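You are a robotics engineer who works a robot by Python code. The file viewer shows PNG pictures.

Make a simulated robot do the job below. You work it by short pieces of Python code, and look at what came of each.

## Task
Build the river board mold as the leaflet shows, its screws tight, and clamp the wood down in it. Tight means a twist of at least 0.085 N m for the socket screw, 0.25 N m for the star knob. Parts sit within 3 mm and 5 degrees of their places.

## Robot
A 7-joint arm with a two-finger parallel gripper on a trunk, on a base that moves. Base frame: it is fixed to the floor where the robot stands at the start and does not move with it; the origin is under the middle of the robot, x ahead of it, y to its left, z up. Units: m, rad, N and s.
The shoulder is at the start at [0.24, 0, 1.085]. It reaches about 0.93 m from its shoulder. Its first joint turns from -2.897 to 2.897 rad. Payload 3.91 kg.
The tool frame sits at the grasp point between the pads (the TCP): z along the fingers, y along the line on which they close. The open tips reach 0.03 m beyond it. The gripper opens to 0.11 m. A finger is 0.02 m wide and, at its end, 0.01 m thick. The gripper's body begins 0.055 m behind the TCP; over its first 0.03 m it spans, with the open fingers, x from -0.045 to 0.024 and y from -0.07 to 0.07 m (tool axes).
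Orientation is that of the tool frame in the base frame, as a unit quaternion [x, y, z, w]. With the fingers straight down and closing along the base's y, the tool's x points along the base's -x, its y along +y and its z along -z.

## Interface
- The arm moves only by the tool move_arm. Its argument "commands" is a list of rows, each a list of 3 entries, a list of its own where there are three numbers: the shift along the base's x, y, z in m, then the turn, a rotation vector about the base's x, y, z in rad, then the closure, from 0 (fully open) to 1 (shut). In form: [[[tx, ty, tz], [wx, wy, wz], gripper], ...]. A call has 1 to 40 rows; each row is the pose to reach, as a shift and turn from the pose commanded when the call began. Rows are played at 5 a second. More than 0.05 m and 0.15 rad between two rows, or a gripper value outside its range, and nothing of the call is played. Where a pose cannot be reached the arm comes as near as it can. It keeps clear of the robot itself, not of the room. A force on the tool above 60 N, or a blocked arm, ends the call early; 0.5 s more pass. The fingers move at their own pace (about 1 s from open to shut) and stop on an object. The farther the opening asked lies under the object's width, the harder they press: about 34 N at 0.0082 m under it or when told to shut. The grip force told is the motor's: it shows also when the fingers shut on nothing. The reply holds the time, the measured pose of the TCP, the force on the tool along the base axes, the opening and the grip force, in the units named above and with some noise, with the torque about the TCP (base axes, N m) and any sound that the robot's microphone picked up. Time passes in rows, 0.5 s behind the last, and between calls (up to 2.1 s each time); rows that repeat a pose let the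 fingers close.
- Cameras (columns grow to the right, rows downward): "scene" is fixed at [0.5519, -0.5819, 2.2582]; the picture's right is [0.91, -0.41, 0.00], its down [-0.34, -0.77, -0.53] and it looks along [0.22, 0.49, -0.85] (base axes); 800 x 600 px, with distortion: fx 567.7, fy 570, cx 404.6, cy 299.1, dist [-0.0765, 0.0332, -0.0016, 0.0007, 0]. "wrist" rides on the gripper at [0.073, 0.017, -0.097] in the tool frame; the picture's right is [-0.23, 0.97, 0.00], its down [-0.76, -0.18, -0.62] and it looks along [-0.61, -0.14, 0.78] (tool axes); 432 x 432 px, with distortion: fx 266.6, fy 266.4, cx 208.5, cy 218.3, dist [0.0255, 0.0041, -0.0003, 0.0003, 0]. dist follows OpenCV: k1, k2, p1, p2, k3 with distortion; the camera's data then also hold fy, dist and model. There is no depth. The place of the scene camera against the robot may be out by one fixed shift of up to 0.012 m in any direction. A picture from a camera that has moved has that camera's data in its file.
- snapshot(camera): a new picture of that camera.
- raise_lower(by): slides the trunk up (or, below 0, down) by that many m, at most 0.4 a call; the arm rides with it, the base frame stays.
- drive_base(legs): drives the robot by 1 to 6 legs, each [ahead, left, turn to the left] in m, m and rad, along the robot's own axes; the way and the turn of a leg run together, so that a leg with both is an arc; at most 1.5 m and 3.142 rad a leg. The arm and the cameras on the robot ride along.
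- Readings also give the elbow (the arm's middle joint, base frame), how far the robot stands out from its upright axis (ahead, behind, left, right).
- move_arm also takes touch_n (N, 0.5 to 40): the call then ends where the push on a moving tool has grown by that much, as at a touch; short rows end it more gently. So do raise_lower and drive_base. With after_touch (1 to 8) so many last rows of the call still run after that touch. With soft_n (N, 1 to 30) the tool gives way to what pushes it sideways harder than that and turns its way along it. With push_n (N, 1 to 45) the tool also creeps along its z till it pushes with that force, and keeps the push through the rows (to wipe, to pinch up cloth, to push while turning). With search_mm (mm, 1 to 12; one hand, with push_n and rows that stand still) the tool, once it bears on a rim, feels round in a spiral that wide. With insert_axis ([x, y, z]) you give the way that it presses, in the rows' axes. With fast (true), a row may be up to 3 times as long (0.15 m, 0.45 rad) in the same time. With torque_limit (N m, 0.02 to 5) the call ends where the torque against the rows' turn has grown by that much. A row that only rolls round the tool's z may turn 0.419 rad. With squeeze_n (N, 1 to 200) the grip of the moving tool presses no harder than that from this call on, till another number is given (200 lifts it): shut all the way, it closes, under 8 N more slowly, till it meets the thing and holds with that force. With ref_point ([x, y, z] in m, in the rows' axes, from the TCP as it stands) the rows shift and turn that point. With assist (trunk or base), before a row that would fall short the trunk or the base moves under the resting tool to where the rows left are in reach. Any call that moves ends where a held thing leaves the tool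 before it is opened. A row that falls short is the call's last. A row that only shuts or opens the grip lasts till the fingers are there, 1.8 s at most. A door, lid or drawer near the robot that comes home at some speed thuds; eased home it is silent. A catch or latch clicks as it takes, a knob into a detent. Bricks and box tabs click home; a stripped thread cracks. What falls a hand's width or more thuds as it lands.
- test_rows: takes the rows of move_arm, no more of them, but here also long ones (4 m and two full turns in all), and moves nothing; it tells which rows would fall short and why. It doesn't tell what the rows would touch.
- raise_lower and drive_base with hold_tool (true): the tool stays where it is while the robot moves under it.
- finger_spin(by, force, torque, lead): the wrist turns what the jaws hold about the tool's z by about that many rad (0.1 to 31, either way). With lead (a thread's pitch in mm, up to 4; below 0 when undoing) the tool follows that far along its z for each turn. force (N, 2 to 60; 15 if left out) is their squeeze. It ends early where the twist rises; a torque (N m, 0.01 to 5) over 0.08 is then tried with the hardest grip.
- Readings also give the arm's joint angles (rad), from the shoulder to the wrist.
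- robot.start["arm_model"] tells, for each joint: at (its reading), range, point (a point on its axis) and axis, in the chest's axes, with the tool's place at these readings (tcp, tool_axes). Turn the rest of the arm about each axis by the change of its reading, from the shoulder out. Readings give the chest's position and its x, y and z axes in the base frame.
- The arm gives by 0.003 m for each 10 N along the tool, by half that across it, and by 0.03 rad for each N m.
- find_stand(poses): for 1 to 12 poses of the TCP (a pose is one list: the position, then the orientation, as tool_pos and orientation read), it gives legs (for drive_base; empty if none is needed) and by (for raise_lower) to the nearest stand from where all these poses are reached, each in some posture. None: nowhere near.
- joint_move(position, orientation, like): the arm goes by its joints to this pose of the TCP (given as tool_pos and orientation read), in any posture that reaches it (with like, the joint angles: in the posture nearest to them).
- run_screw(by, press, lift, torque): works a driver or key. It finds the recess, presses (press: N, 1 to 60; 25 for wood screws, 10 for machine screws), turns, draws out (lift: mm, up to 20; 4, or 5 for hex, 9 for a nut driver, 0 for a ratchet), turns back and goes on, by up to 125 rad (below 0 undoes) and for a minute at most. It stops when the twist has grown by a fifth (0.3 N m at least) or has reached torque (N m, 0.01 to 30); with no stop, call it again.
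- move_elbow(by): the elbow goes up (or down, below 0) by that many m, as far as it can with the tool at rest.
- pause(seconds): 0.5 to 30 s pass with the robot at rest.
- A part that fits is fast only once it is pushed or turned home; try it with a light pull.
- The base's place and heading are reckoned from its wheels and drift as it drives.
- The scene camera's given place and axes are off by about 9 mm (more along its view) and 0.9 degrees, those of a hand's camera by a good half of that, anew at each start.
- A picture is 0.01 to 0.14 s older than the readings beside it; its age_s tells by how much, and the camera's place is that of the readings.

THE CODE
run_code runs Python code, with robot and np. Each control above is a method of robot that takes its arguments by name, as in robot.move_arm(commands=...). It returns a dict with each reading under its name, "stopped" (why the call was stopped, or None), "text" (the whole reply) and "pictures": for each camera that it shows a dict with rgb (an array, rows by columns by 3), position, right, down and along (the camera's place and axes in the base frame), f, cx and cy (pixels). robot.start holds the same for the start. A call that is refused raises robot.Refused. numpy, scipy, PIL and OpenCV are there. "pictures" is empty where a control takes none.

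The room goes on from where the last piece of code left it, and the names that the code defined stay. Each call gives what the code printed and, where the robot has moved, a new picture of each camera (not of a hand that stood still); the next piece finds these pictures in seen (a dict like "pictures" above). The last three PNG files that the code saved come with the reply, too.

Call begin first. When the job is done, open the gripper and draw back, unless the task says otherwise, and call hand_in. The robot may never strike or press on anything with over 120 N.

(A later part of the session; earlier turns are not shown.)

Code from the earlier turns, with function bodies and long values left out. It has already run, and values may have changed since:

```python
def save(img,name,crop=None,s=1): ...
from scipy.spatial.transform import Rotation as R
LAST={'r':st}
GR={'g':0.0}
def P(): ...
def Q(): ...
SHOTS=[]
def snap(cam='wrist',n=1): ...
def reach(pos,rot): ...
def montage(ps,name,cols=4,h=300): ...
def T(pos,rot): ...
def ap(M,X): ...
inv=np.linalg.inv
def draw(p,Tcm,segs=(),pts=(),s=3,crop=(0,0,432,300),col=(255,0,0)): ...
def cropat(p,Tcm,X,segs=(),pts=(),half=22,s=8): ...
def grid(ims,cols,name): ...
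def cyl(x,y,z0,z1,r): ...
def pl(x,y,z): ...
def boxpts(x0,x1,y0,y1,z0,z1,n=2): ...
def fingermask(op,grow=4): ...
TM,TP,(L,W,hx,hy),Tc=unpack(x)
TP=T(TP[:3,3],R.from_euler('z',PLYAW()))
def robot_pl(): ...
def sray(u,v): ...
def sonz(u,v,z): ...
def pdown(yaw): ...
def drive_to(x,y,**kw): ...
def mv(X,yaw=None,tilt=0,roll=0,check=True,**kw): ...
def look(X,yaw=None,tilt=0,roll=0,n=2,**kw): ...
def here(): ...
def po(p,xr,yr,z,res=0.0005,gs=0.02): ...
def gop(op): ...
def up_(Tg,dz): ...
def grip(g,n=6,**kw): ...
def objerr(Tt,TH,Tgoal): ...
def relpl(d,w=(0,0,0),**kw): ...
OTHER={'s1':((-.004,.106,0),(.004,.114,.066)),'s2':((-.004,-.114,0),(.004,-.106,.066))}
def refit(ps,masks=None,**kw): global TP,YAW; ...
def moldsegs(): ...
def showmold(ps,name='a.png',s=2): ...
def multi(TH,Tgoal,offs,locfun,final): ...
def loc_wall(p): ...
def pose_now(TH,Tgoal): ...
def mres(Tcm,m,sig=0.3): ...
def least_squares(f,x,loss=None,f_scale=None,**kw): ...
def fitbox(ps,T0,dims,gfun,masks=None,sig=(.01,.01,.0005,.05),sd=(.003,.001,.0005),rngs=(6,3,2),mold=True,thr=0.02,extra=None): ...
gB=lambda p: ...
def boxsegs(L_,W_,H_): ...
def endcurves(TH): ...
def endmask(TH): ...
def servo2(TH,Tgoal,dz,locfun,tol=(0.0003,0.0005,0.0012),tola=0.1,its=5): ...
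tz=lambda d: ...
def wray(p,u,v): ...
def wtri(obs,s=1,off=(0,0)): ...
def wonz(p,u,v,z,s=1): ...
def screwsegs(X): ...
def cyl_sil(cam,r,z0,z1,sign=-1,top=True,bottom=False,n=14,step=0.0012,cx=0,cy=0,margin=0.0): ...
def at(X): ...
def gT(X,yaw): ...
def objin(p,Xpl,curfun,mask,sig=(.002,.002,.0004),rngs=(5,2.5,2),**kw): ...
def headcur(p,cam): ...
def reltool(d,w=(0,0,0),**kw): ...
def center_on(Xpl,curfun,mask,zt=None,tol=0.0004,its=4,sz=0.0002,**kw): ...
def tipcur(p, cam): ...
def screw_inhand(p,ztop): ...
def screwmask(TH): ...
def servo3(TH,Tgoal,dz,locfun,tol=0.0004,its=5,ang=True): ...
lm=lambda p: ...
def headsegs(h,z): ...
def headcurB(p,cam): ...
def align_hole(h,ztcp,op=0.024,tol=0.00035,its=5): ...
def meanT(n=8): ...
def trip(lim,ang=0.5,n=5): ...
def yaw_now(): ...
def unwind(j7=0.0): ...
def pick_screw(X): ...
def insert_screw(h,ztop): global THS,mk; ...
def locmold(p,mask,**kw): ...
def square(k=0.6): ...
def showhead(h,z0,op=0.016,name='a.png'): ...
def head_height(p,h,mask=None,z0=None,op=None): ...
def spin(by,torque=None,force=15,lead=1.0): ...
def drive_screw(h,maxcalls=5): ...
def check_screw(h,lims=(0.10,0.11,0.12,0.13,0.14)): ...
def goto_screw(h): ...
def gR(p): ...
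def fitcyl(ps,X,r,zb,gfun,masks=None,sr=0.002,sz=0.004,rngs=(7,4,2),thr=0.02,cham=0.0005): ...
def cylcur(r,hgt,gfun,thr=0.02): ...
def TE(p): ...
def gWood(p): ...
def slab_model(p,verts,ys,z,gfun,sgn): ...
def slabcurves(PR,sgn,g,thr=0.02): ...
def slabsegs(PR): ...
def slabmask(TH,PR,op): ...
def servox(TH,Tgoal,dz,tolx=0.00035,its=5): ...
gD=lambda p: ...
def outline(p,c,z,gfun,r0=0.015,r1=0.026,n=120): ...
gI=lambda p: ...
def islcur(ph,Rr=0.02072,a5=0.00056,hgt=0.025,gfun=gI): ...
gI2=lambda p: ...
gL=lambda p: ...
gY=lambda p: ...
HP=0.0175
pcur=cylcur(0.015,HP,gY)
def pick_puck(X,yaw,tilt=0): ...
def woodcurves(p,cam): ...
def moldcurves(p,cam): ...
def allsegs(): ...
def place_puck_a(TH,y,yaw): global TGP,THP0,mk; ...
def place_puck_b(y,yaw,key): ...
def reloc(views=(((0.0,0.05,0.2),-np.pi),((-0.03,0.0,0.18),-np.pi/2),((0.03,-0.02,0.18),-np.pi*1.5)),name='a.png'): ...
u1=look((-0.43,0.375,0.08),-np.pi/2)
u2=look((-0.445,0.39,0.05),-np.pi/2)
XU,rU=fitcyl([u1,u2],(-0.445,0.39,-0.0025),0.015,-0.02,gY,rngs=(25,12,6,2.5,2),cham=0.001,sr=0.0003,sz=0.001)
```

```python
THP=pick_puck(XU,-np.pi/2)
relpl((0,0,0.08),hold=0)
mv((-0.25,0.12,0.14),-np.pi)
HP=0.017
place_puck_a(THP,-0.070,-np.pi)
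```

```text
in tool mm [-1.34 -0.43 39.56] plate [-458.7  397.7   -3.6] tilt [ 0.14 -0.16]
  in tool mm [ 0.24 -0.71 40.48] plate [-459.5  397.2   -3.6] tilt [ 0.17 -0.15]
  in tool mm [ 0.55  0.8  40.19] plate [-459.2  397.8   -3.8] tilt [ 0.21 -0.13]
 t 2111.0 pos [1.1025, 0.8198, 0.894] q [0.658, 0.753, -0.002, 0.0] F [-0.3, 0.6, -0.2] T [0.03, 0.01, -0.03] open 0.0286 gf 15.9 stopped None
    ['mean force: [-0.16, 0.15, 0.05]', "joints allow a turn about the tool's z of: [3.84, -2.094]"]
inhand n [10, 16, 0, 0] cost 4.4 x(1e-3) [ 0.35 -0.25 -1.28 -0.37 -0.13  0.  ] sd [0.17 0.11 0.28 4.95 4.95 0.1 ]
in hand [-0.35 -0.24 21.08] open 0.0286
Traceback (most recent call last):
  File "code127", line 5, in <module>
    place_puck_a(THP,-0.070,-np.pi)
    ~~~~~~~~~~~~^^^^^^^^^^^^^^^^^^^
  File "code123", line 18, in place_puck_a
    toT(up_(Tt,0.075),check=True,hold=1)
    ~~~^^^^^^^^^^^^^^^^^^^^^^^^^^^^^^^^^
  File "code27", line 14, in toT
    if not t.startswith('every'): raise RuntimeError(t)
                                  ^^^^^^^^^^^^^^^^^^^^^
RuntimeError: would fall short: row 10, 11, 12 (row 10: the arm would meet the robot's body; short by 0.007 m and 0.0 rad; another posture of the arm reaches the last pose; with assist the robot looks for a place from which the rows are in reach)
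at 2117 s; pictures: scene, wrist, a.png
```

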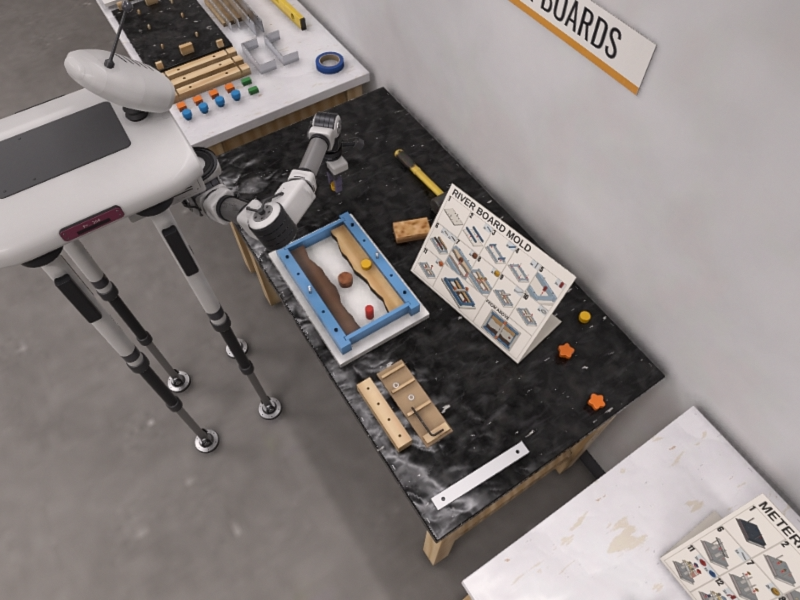

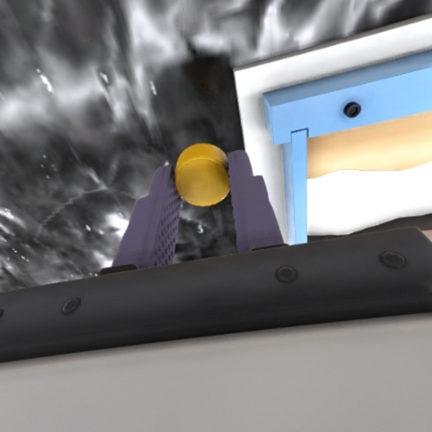

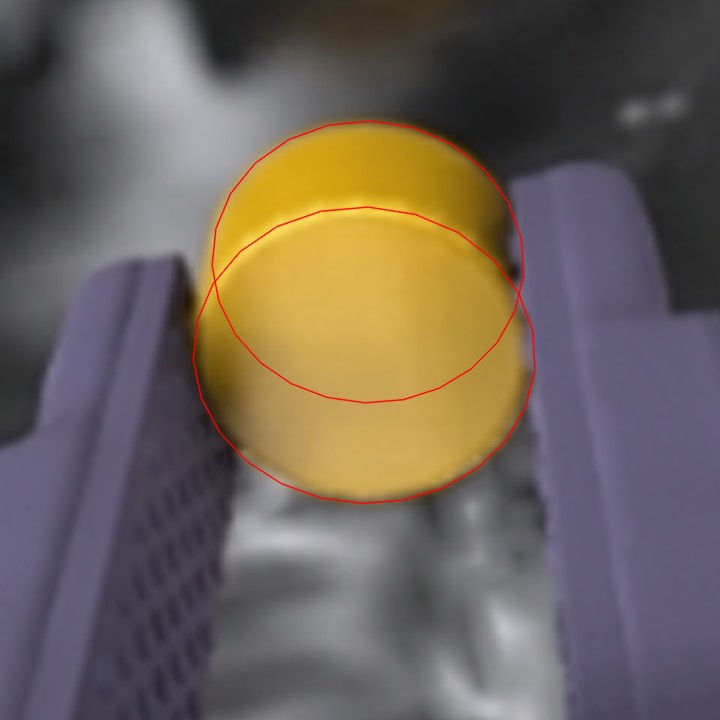

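```python
print(reach(pl(0,0,0.06),pdown(-np.pi)))
place_puck_a(THP,0.0,-np.pi)
print(LAST['r']['joint angles'],ap(inv(TP),LAST['r']['elbow']))
```

```text
every row is in reach
locate n [0, 0, 0, 0, 0, 0, 0, 0, 0, 0, 0, 0, 0, 0, 52, 39] cost 13.2 x(1e-3) [ 1.11  0.85 -1.49 -0.52 -0.71  1.35] sd [0.09 0.29 0.22 0.97 1.18 0.69]
  obj-goal mm [0.35 1.46 1.74] deg [-0.04 -0.11 -0.34]
locate n [0, 0, 0, 0, 0, 0, 0, 0, 0, 0, 0, 0, 0, 0, 50, 35] cost 10.6 x(1e-3) [ 0.1   0.71 -1.4   0.01 -0.74  0.25] sd [0.09 0.28 0.21 0.97 1.18 0.68]
  obj-goal mm [ 0.94 -0.59 -0.54] deg [-0.08 -0.07 -0.35]
locate n [0, 0, 0, 0, 0, 0, 0, 0, 0, 0, 0, 0, 0, 0, 50, 40] cost 9.2 x(1e-3) [ 0.03  0.73 -1.36 -0.09 -0.69  0.3 ] sd [0.08 0.28 0.2  0.95 1.18 0.68]
  obj-goal mm [ 0.98 -0.55 -0.48] deg [-0.08 -0.08 -0.36]
[2.018, 1.679, -1.461, 2.094, -1.421, 1.613, 0.091] [-0.008  -0.3605  0.2584]
at 2122 s; pictures: scene, wrist, a.png
```

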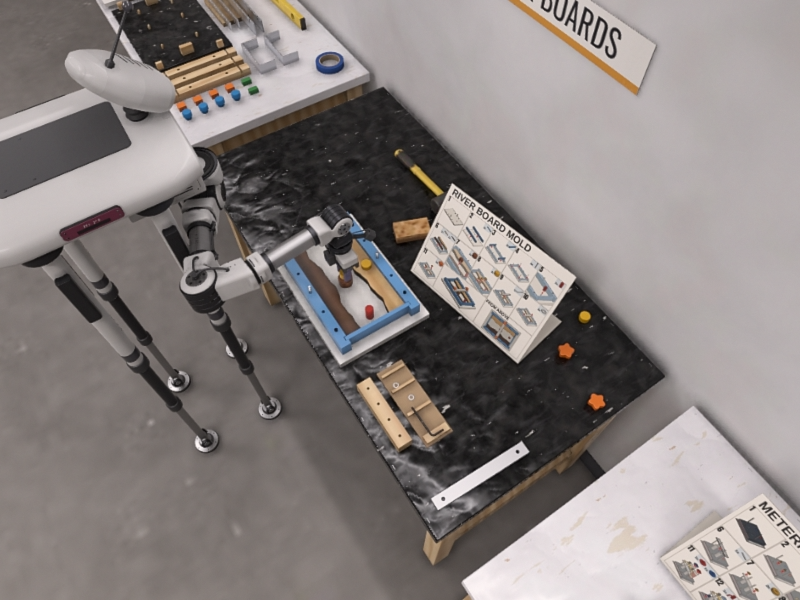

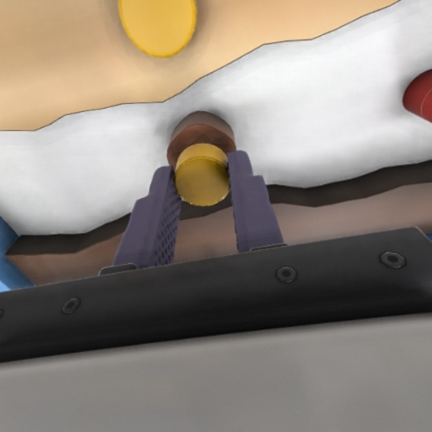

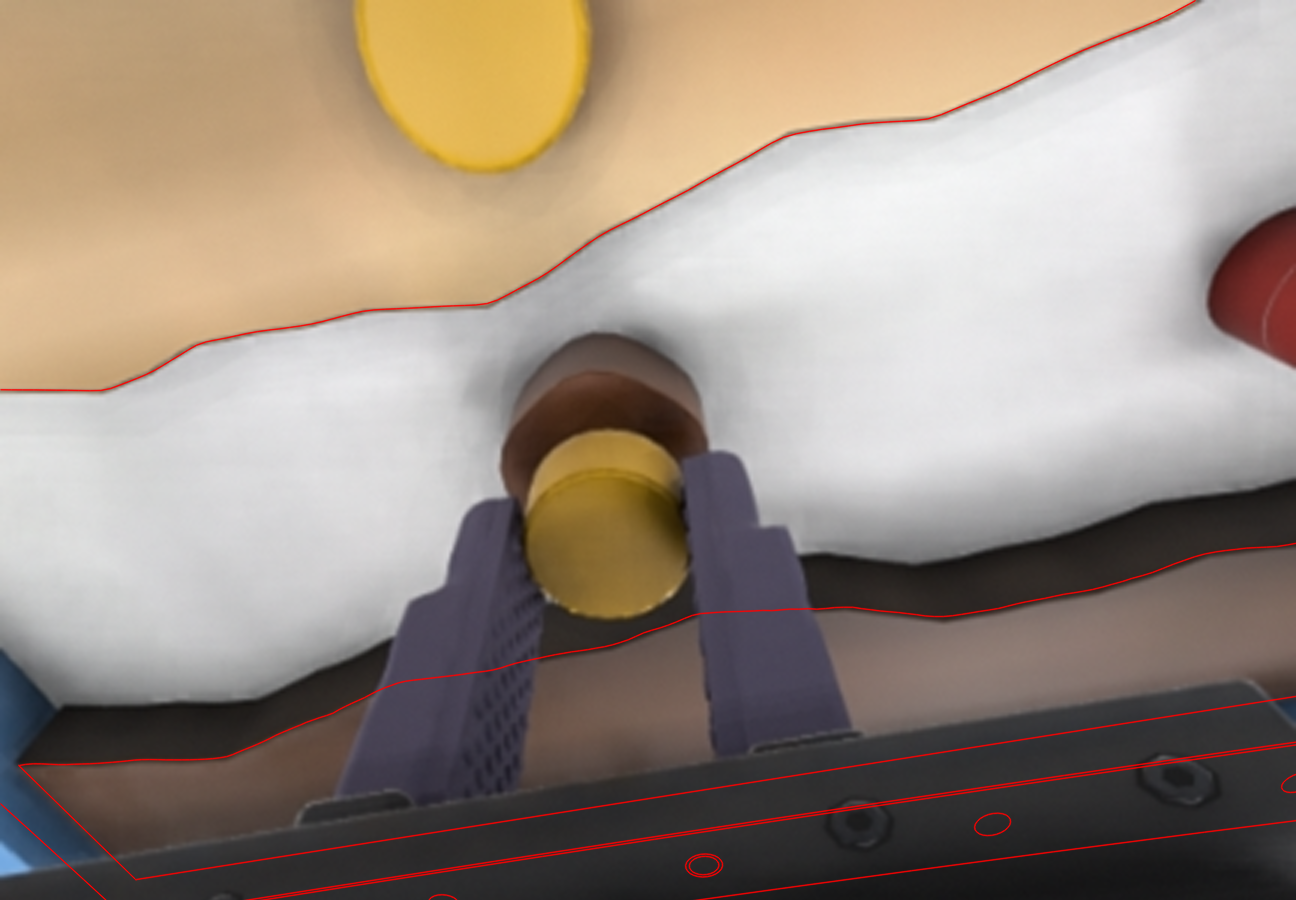

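```python
relpl((-0.0009,0.0008,0),hold=2)
p=snap(n=2); objerr(lm(p),THP0,up_(TGP,0.012))
place_puck_b(0.0,-np.pi,'p2')
```

```text
obj-goal mm [-0.04 -0.02 -0.43] deg [ 0.02 -0.07 -0.37]
stopped in row 7: the force on the tool changed by as much as was asked; the commanded pose now lies on the row's line, as far along as the tool got [0.3, 0.5, -0.3]
  obj-goal mm [ 0.47  0.11 -0.2 ] deg [-0.01 -0.09 -0.34]
 t 2127.2 pos [0.7707, 0.3115, 0.9406] q [0.998, 0.065, 0.0, 0.001] F [-0.2, -0.3, 0.6] T [-0.01, 0.03, 0.01] open 0.0438 gf 0.0 stopped None
    ['mean force: [0.04, -0.16, 0.07]', "joints allow a turn about the tool's z of: [2.967, -2.967]"]
obj n [20, 20, 8, 8] cost 15.0 x(1e-3) [ 0.44  0.19 -0.39] sd [0.05 0.11 0.23]
puck at [ 0.44  0.19 41.61]
at 2129 s; pictures: scene, wrist, a.png
```

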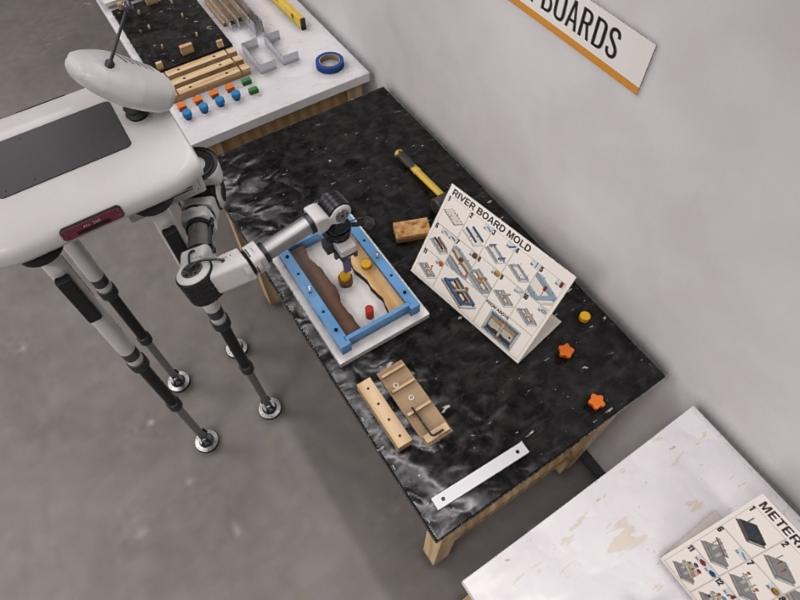

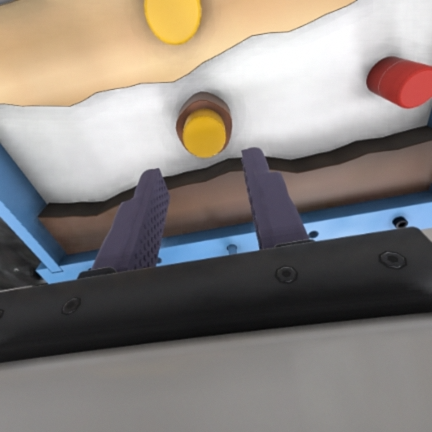

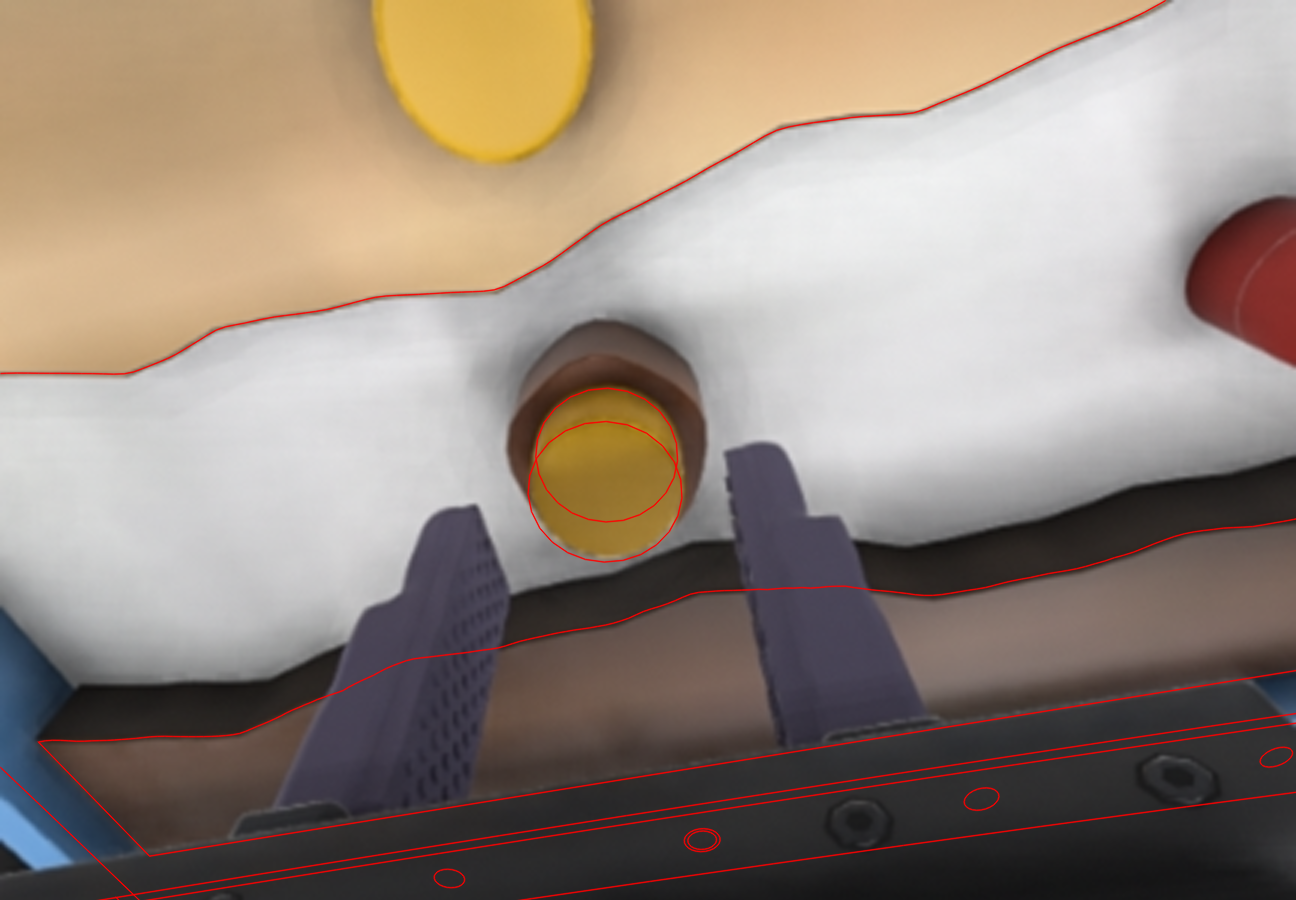

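```python
am=robot.start['arm_model']; print(am if not isinstance(am,dict) else {k_:v for k_,v in am.items()})
print({k_:v for k_,v in LAST['r'].items() if k_ not in('pictures','text')})
```

```text
{'at': [0.67649, 1.82457, -0.77266, 2.23838, -0.8238, 1.97013, -1.31406], 'range': [[-2.86234, 2.86234], [-1.15192, 2.16421], [-2.56563, 2.56563], [0.03491, 2.56563], [-2.86234, 2.86234], [-2.00713, 2.00713], [-3.00197, 3.00197]], 'point': [[0.1, 0.0, 0.1], [0.1, 0.0, 0.0], [0.1815, -0.0654, 0.0271], [0.3822, -0.195, 0.1148], [0.3826, -0.0948, 0.1817], [0.3253, 0.1234, 0.2769], [0.3253, 0.1234, 0.2069]], 'axis': [[0.0, 0.0, -1.0], [-0.626, -0.7798, 0.0], [0.7549, -0.606, 0.251], [-0.5849, -0.4487, 0.6757], [-0.2342, 0.891, 0.3889], [-0.9672, -0.2541, -0.0003], [0.0003, 0.0002, -1.0]], 'slides': [False, False, False, False, False, False, False], 'tcp': [0.3254, 0.1234, 0.0719], 'tool_axes': [[-1.0, -0.0002, -0.0003], [-0.0002, 1.0, 0.0002], [0.0003, 0.0002, -1.0]]}
{'stopped': None, 'time_s': 2129.1, 'tool_pos': [0.7699, 0.3136, 0.9999], 'orientation': [0.998, 0.065, 0.0, 0.001], 'contact_force': [0.8, 0.6, 1.1], 'torque': [0.0, 0.04, -0.03], 'opening': 0.0438, 'gripper_force': 0.1, 'joint angles': [2.014, 1.742, -1.365, 2.061, -1.323, 1.669, 0.082], 'elbow': [0.415, 0.2729, 1.1625], "joints allow a turn about the tool's z of": [1.745, -3.142], 'trunk travel left (down, up)': [-0.609, 0.073], 'robot x, y, heading': [0.2507, 0.5877, 0.135], 'stands out': [0.579, 0.34, 0.34, 0.414], 'chest position': [0.3892, 0.6054, 1.0927], 'chest axes': [[0.991, 0.1336, 0.0], [-0.1336, 0.991, 0.0], [0.0, 0.0, 1.0]]}
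at 2129 s; pictures: none, as the robot has not moved
```

```python
def fk(r=None,q=None):
    r=r or LAST['r']; q=np.array(r['joint angles']) if q is None else q
    pts=[np.array(x,float) for x in am['point']]+[np.array(am['tcp'],float)]; ax=[np.array(x,float) for x in am['axis']]
    for i in range(7):
        Rr=R.from_rotvec(ax[i]/np.linalg.norm(ax[i])*(q[i]-am['at'][i]))
        for j in range(i+1,8): pts[j]=pts[i]+Rr.apply(pts[j]-pts[i])
        for j in range(i+1,7): ax[j]=Rr.apply(ax[j])
    W_=np.array(r['chest position'])+np.array(pts)@np.array(r['chest axes']); return ap(inv(TP),W_)
print(fk().round(3),here())
GR['g']=0.0
mv((-0.22,0.04,0.2),-np.pi)
drive_to(-0.34,-0.62)
drive_to(0.45,-0.62)
drive_to(0.45,-0.52)
print(here(),fk().round(3))
```

```text
[[-0.342 -0.239  0.313]
 [-0.342 -0.239  0.213]
 [-0.245 -0.285  0.232]
 [-0.007 -0.36   0.282]
 [ 0.018 -0.243  0.302]
 [-0.001 -0.     0.326]
 [-0.001 -0.001  0.256]
 [-0.    -0.001  0.121]] [-0.0013 -0.0009  0.1206]
 t 2132.8 pos [0.6434, 0.5073, 1.0792] q [0.998, 0.066, -0.001, -0.003] F [-0.1, -0.5, -0.6] T [0.01, -0.02, -0.02] open 0.1094 gf 0.1 stopped None
legs [[-0.14114190312625324, -0.0028616444919005203, 0.0]] dt 1.6 now (array([-0.3369, -0.618 ]), np.float64(-0.003613586555206272)) [0.619, 0.34, 0.34, 0.412]
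 t 2139.3 pos [0.7474, -0.2887, 1.0805] q [0.998, 0.057, -0.002, -0.002] F [-0.7, 0.6, -0.1] T [-0.02, 0.01, 0.0] open 0.1094 gf 0.1 stopped None
legs [[0.0008071659252787214, -0.786857446737431, 0.0]] dt 6.5 now (array([ 0.458 , -0.6204]), np.float64(-0.01913071867403146)) [0.62, 0.34, 0.34, 0.411]
 t 2140.9 pos [0.8453, -0.2593, 1.0794] q [0.998, 0.066, -0.001, -0.003] F [0.0, -0.6, 0.6] T [0.01, -0.01, -0.01] open 0.1094 gf 0.0 stopped None
legs [[0.10019225348256325, 0.00989430022520975, 0.0], [0, 0, 0.01913071867403146]] dt 1.6 now (array([ 0.4523, -0.5216]), np.float64(-0.0027082478708563007)) [0.619, 0.34, 0.34, 0.412]
[ 0.5765 -0.0031  0.2001] [[ 0.453 -0.282  0.315]
 [ 0.453 -0.282  0.215]
 [ 0.553 -0.295  0.252]
 [ 0.787 -0.294  0.354]
 [ 0.736 -0.189  0.383]
 [ 0.578 -0.003  0.405]
 [ 0.578 -0.003  0.335]
 [ 0.577 -0.004  0.2  ]]
at 2141 s; pictures: scene, wrist
```

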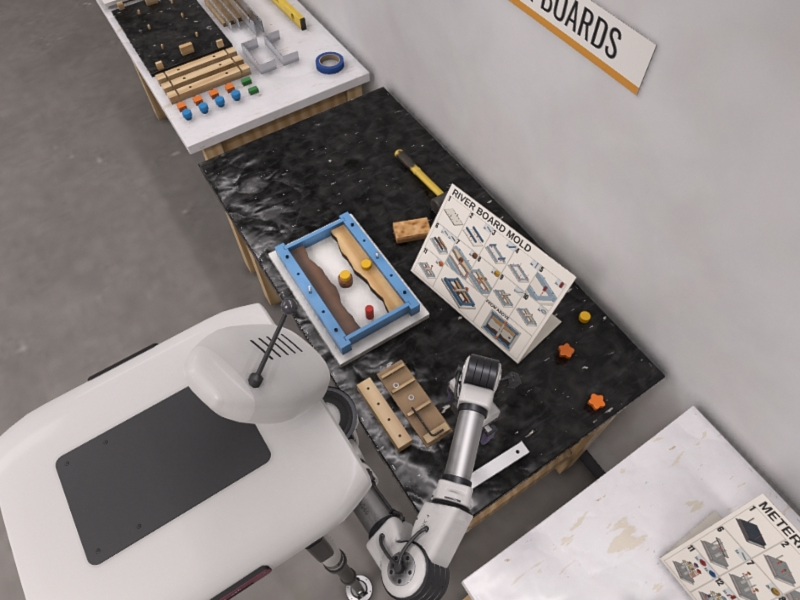

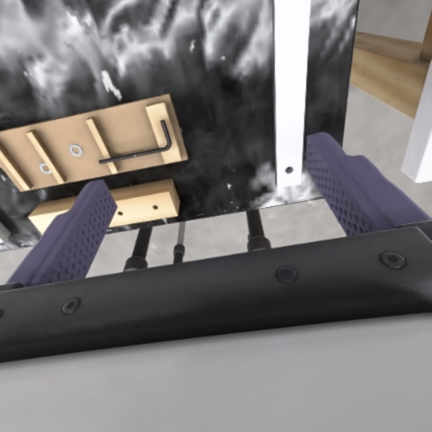

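```python
ps=reloc((((0.12,0.03,0.2),-np.pi),((0.0,0.04,0.2),-np.pi),((0.05,0.0,0.18),-1.5*np.pi)))
print(robot_pl(),LAST['r']['joint angles'])
```

```text
Traceback (most recent call last):
  File "code132", line 1, in <module>
    ps=reloc((((0.12,0.03,0.2),-np.pi),((0.0,0.04,0.2),-np.pi),((0.05,0.0,0.18),-1.5*np.pi)))
  File "code125", line 5, in reloc
    ps=[look(X,y) for X,y in views]; refit(ps,rngs=(16,8,4,2.5,2))
        ~~~~^^^^^
  File "code24", line 53, in look
    mv(X,yaw,tilt,roll,hold=3,**kw); return snap(n=n)
    ~~^^^^^^^^^^^^^^^^^^^^^^^^^^^^^
  File "code24", line 49, in mv
    if not t.startswith('every'): raise RuntimeError('unreachable %s: %s'%(X,t))
                                  ^^^^^^^^^^^^^^^^^^^^^^^^^^^^^^^^^^^^^^^^^^^^^^
RuntimeError: unreachable (0.05, 0.0, 0.18): would fall short: row 15, 16 (row 15: joint 2, 7 at its end (1 is at the shoulder); short by 0.007 m and 0.14 rad; another posture of the arm reaches the last pose; with assist the robot looks for a place from which the rows are in reach)
at 2146 s; pictures: scene, wrist
```

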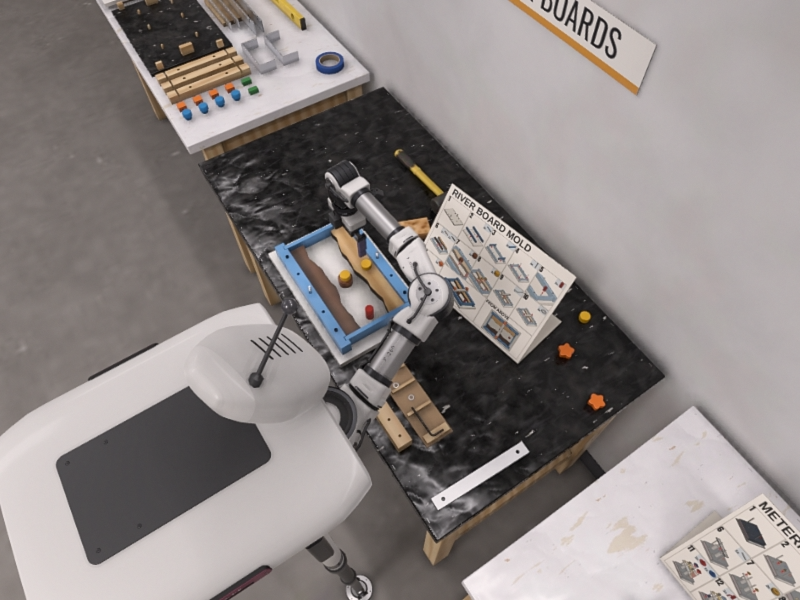

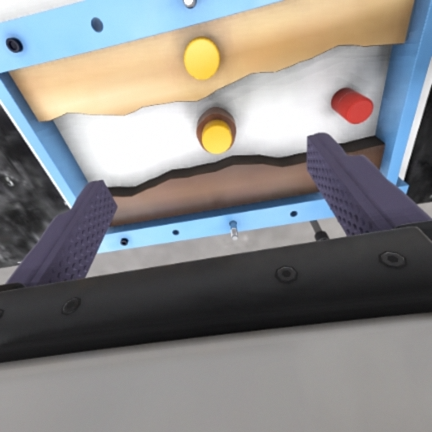

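```python
ps=SHOTS[-2:]+[look((0.03,0.0,0.18),-np.pi/2)]
refit(ps,rngs=(24,16,8,4,2.5,2))
grid([draw(p,inv(p['Tt']@TM)@TP,allsegs(),s=2) for p in ps],2,'a.png')
print(robot_pl(),LAST['r']['joint angles'],fk().round(3))
```

```text
fitN n [329, 371, 186] cost 113.0 shift mm [ 4.46  7.38 -0.33] yaw -0.88 sd [0.28 0.28 0.2 ] 0.04
(array([ 0.4538, -0.5202]), np.float64(0.012695006910479562)) [-0.124, 1.799, -1.34, 1.676, -1.316, 1.772, 0.281] [[ 0.451 -0.28   0.315]
 [ 0.451 -0.28   0.215]
 [ 0.436 -0.176  0.239]
 [ 0.369  0.061  0.304]
 [ 0.253  0.061  0.336]
 [ 0.023 -0.008  0.384]
 [ 0.023 -0.008  0.314]
 [ 0.024 -0.008  0.179]]
at 2150 s; pictures: scene, wrist, a.png
```

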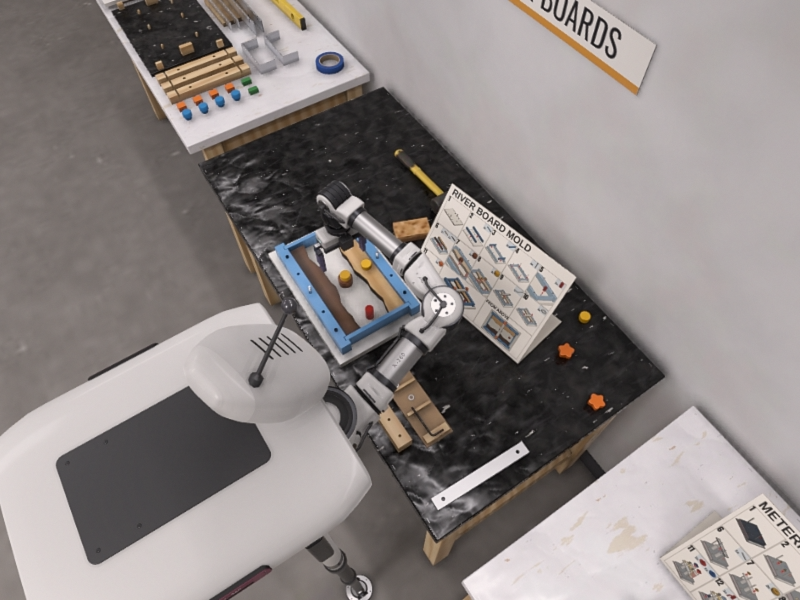

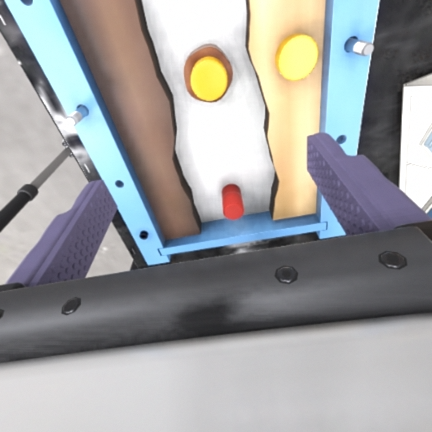

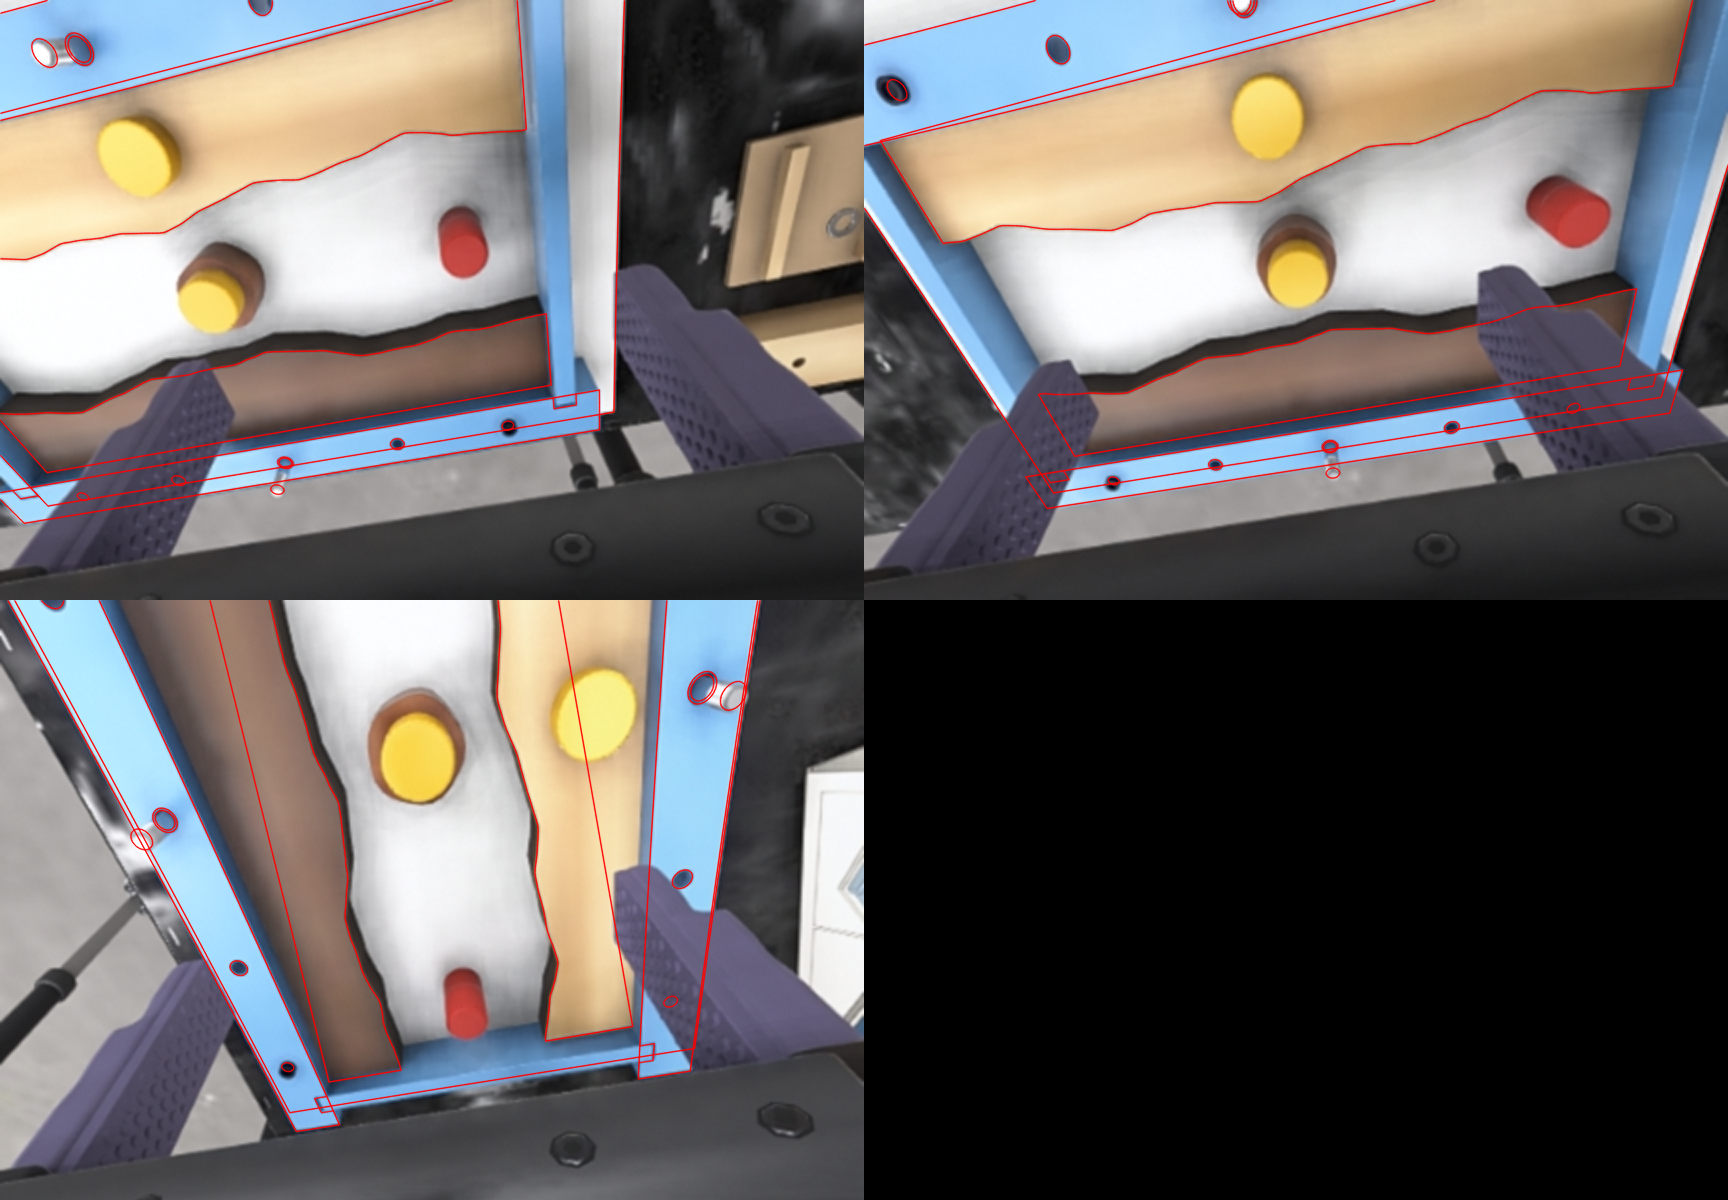

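```python
mv((0.35,0.0,0.25),-np.pi/2)
mv((0.6,0.1,0.3),-np.pi/2)
for yw in (0.0,0.3,-0.3): print(yw,reach(pl(0.56,0.28,0.33),pdown(yw)))
w1=look((0.56,0.28,0.33),0.0)
print(LAST['r']['joint angles'],fk().round(3))
save(w1['rgb'],'a.png',s=2)
save(po(w1,(0.3,0.8),(0.15,0.7),-0.02,0.0006),'b.png')
```

```text
0.0 every row is in reach
0.3 every row is in reach
-0.3 every row is in reach
[0.798, 1.981, -1.258, 1.082, -1.325, 2.023, -2.724] [[ 0.452 -0.28   0.317]
 [ 0.452 -0.28   0.217]
 [ 0.522 -0.21   0.26 ]
 [ 0.659 -0.026  0.37 ]
 [ 0.649  0.08   0.428]
 [ 0.559  0.281  0.535]
 [ 0.56   0.281  0.465]
 [ 0.56   0.281  0.33 ]]
at 2159 s; pictures: scene, wrist, a.png, b.png
```

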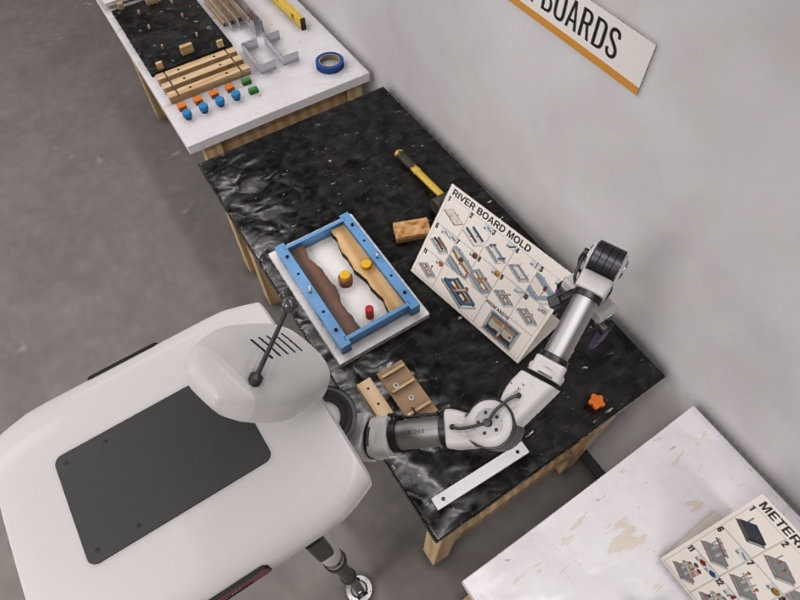

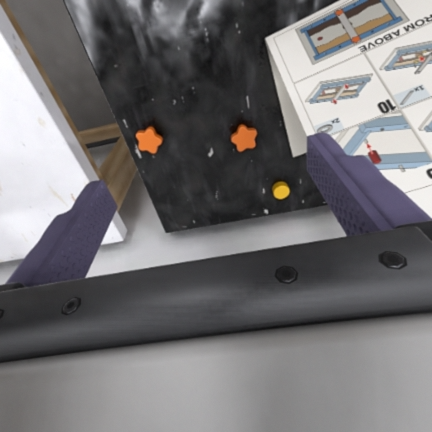

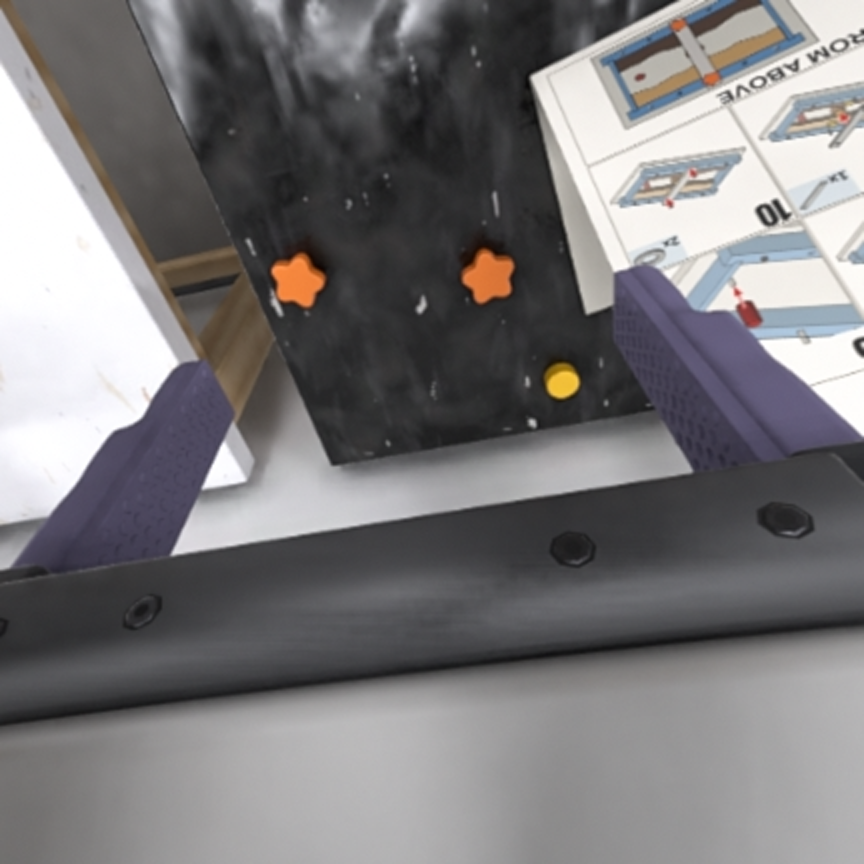

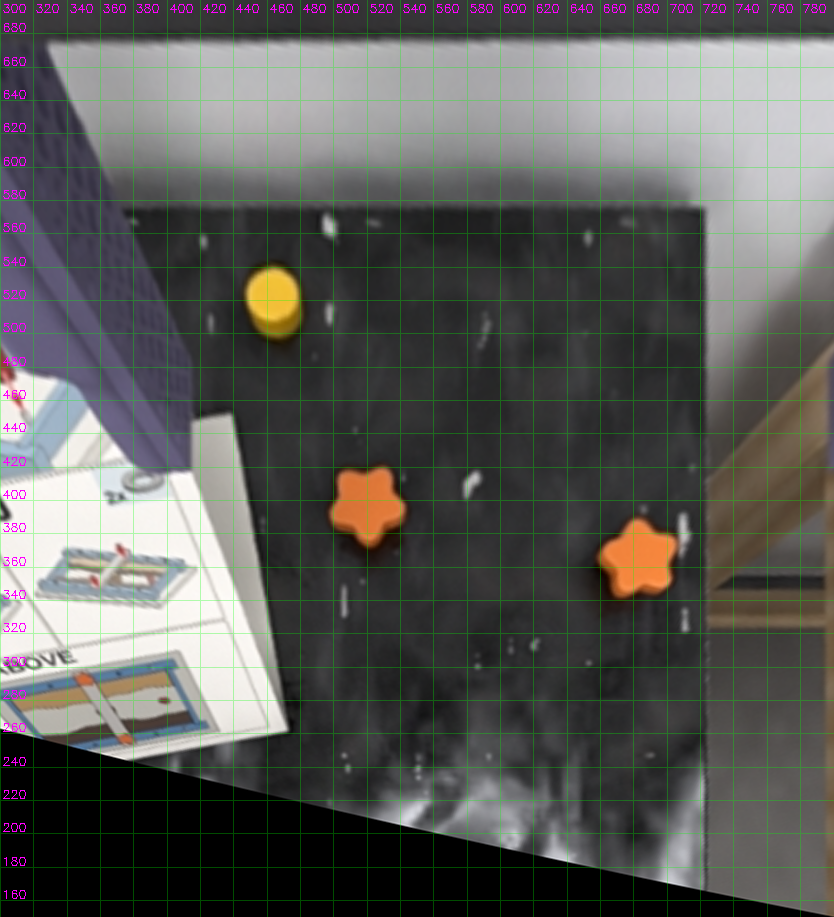

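```python
zf=ap(inv(TP),(0,0,0))[2]; print('floor',zf)
for uv in [(269,408),(206,441),(178,381),(237,347)]: print('wheel',(sonz(*uv,zf+0.03)[:2]-np.array([-0.342,-0.479])).round(3))
for uv in [(424,552),(432,563),(451,550)]: print('leg',sonz(*uv,zf)[:2].round(3))
for uv in [(437,539),(665,377),(200,165)]: print('table corner',sonz(*uv,-0.02)[:2].round(3))
w2=look((0.50,0.29,0.34),-0.3)
w3=look((0.50,0.33,0.34),-np.pi/2-0.3)
montage([w2,w3],'a.png',cols=2); save(np.hstack([w2['rgb'][:300],w3['rgb'][:300]]),'a.png',s=2)
```

```text
floor -0.8789726050681919
wheel [0.18  0.126]
wheel [ 0.169 -0.153]
wheel [-0.142 -0.151]
wheel [-0.154  0.133]
leg [ 0.647 -0.123]
leg [ 0.695 -0.12 ]
leg [ 0.697 -0.036]
table corner [ 0.723 -0.177]
table corner [0.728 0.578]
table corner [-0.707 -0.175]
at 2165 s; pictures: scene, wrist, a.png
```

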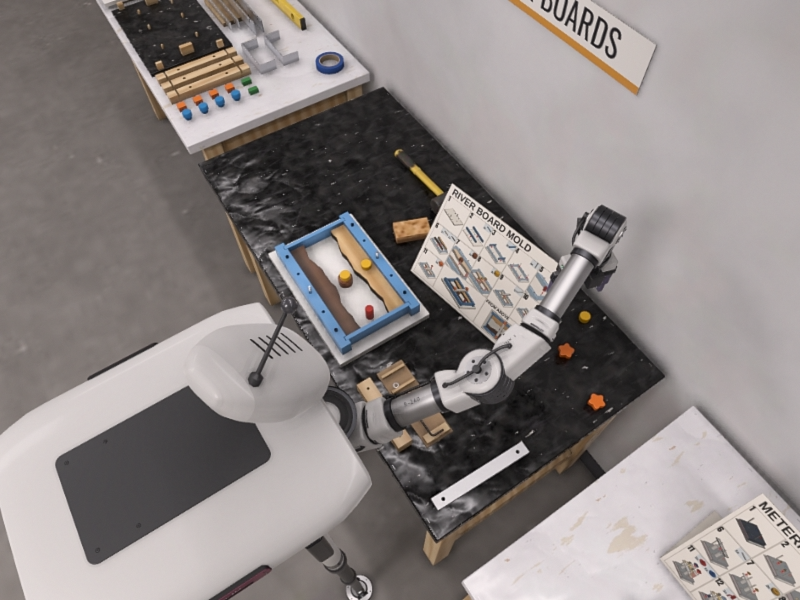

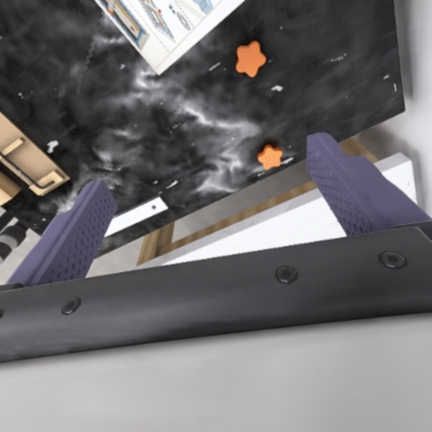

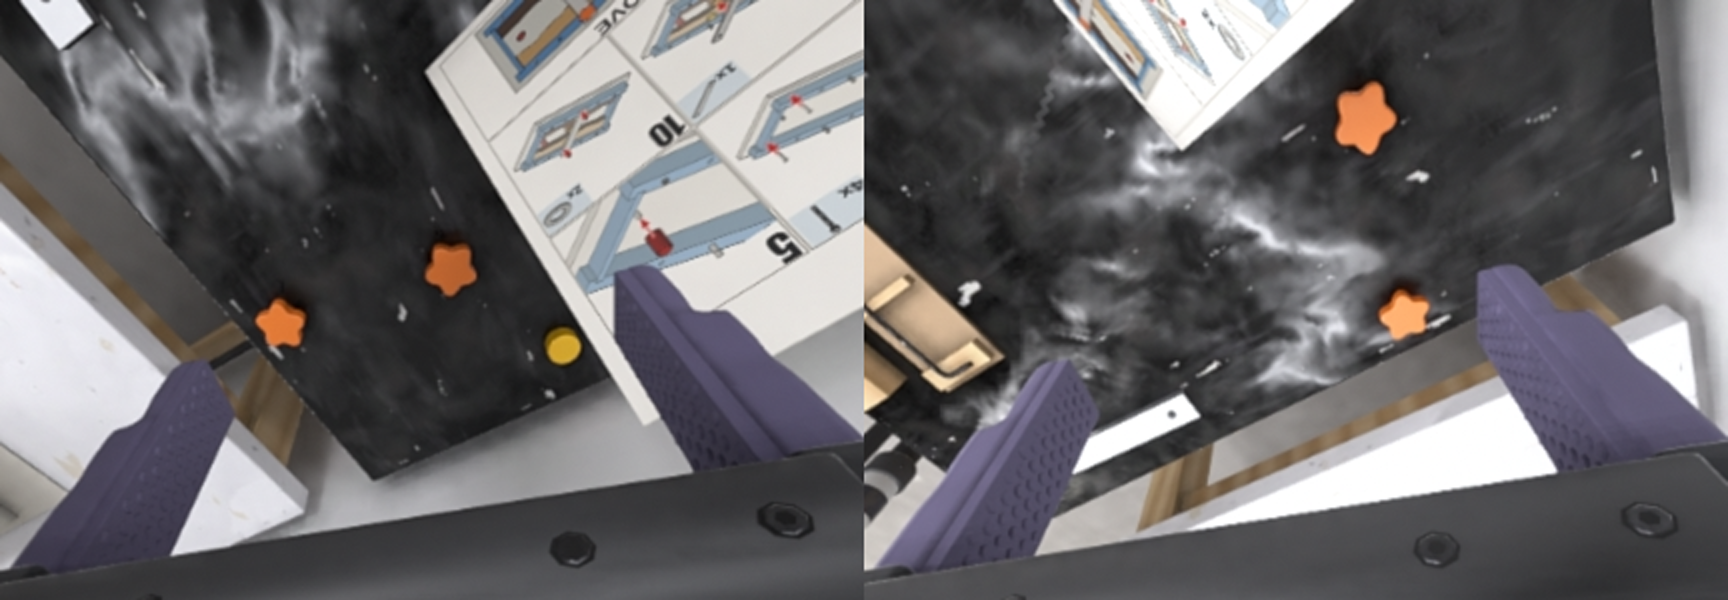

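```python
o1,d1_=wray(w2,643/2,425/2); o2,d2_=sray(576,279)
A=np.zeros((3,3));b=np.zeros(3)
for o,d in((o1,d1_),(o2,d2_)):
    d=d/np.linalg.norm(d);M=np.eye(3)-np.outer(d,d);A+=M;b+=M@o
LC=np.linalg.solve(A,b); print('corner',LC.round(4))
LB=wonz(w2,424,71,-0.02,s=2); print('bottom',LB.round(4))
print('puck',wonz(w2,563,347,-0.003,s=2).round(4),wonz(w1,562,383,-0.003,s=2).round(4))
print('knobs',wonz(w2,451,269,0.008,s=2).round(4),wonz(w2,281,323,0.008,s=2).round(4),wonz(w3,1365-864,118,0.008,s=2).round(4),wonz(w3,1404-864,314,0.008,s=2).round(4))
le=np.array([-0.985,-0.174,0]); lu=(LC-LB); 
def leafdist(X):
    X=np.atleast_2d(X); a=np.clip((X-LB)@le,0,0.43); b=np.clip((X-LB)@lu/(lu@lu),0,1); return np.linalg.norm(X-(LB+a[:,None]*le+b[:,None]*lu),axis=1)
def clear(r=None):
    F=fk(r); seg=lambda a,b:np.linspace(a,b,20)
    Tt=inv(TP)@T(P(),Q()); hand=ap(Tt,np.vstack([boxpts(-.045,.03,-.075,.075,-.135,-.055,4),boxpts(-.01,.01,-.07,.07,-.055,.03),boxpts(.05,.095,-.005,.04,-.125,-.08)]))
    print('clear of leaflet: upper arm %.3f forearm axis %.3f wrist axis %.3f hand %.3f | hand ymax %.3f'%(leafdist(seg(F[1],F[3])).min(),leafdist(np.vstack([seg(F[3],F[4]),seg(F[4],F[5])])).min(),leafdist(seg(F[5],F[6])).min(),leafdist(hand).min(),hand[:,1].max()),'elbow',F[3].round(3),'wrist',F[5].round(3))
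clear()
mv((0.62,0.2,0.30),-np.pi/2-0.5)
mv((0.60,0.12,0.25),-2.1); clear()
drive_to(0.58,-0.44); clear()
```

```text
corner [0.4467 0.4126 0.2403]
bottom [ 0.473   0.2617 -0.02  ]
puck [ 0.4654  0.5097 -0.003 ] [ 0.4667  0.5099 -0.003 ]
knobs [0.5193 0.3869 0.008 ] [0.6719 0.3541 0.008 ] [0.519  0.3896 0.008 ] [0.6701 0.3577 0.008 ]
clear of leaflet: upper arm 0.440 forearm axis 0.318 wrist axis 0.254 hand 0.096 | hand ymax 0.411 elbow [0.577 0.012 0.39 ] wrist [0.501 0.33  0.545]
clear of leaflet: upper arm 0.581 forearm axis 0.396 wrist axis 0.361 hand 0.244 | hand ymax 0.203 elbow [ 0.767 -0.192  0.371] wrist [0.601 0.118 0.456]
 t 2173.9 pos [1.0411, -0.3604, 1.1295] q [0.836, 0.548, 0.0, 0.001] F [0.0, 0.0, -0.6] T [0.02, -0.02, 0.0] open 0.1094 gf 0.0 stopped stopped in leg 1: the robot was blocked (the scanner: something stands in the base's way); the commanded pose is now the measured one
    ['stops so far: 1', "stopped in leg 1: the robot was blocked (the scanner: something stands in the base's way); the commanded pose is now the measured one"]
legs [[0.07941103928589383, -0.12538182365146602, 0.0]] dt 6.0 now (array([ 0.5488, -0.4608]), np.float64(0.01178966822612959)) [0.717, 0.34, 0.34, 0.391]
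clear of leaflet: upper arm 0.542 forearm axis 0.403 wrist axis 0.370 hand 0.256 | hand ymax 0.263 elbow [ 0.86  -0.131  0.371] wrist [0.695 0.18  0.457]
at 2174 s; pictures: scene, wrist
```

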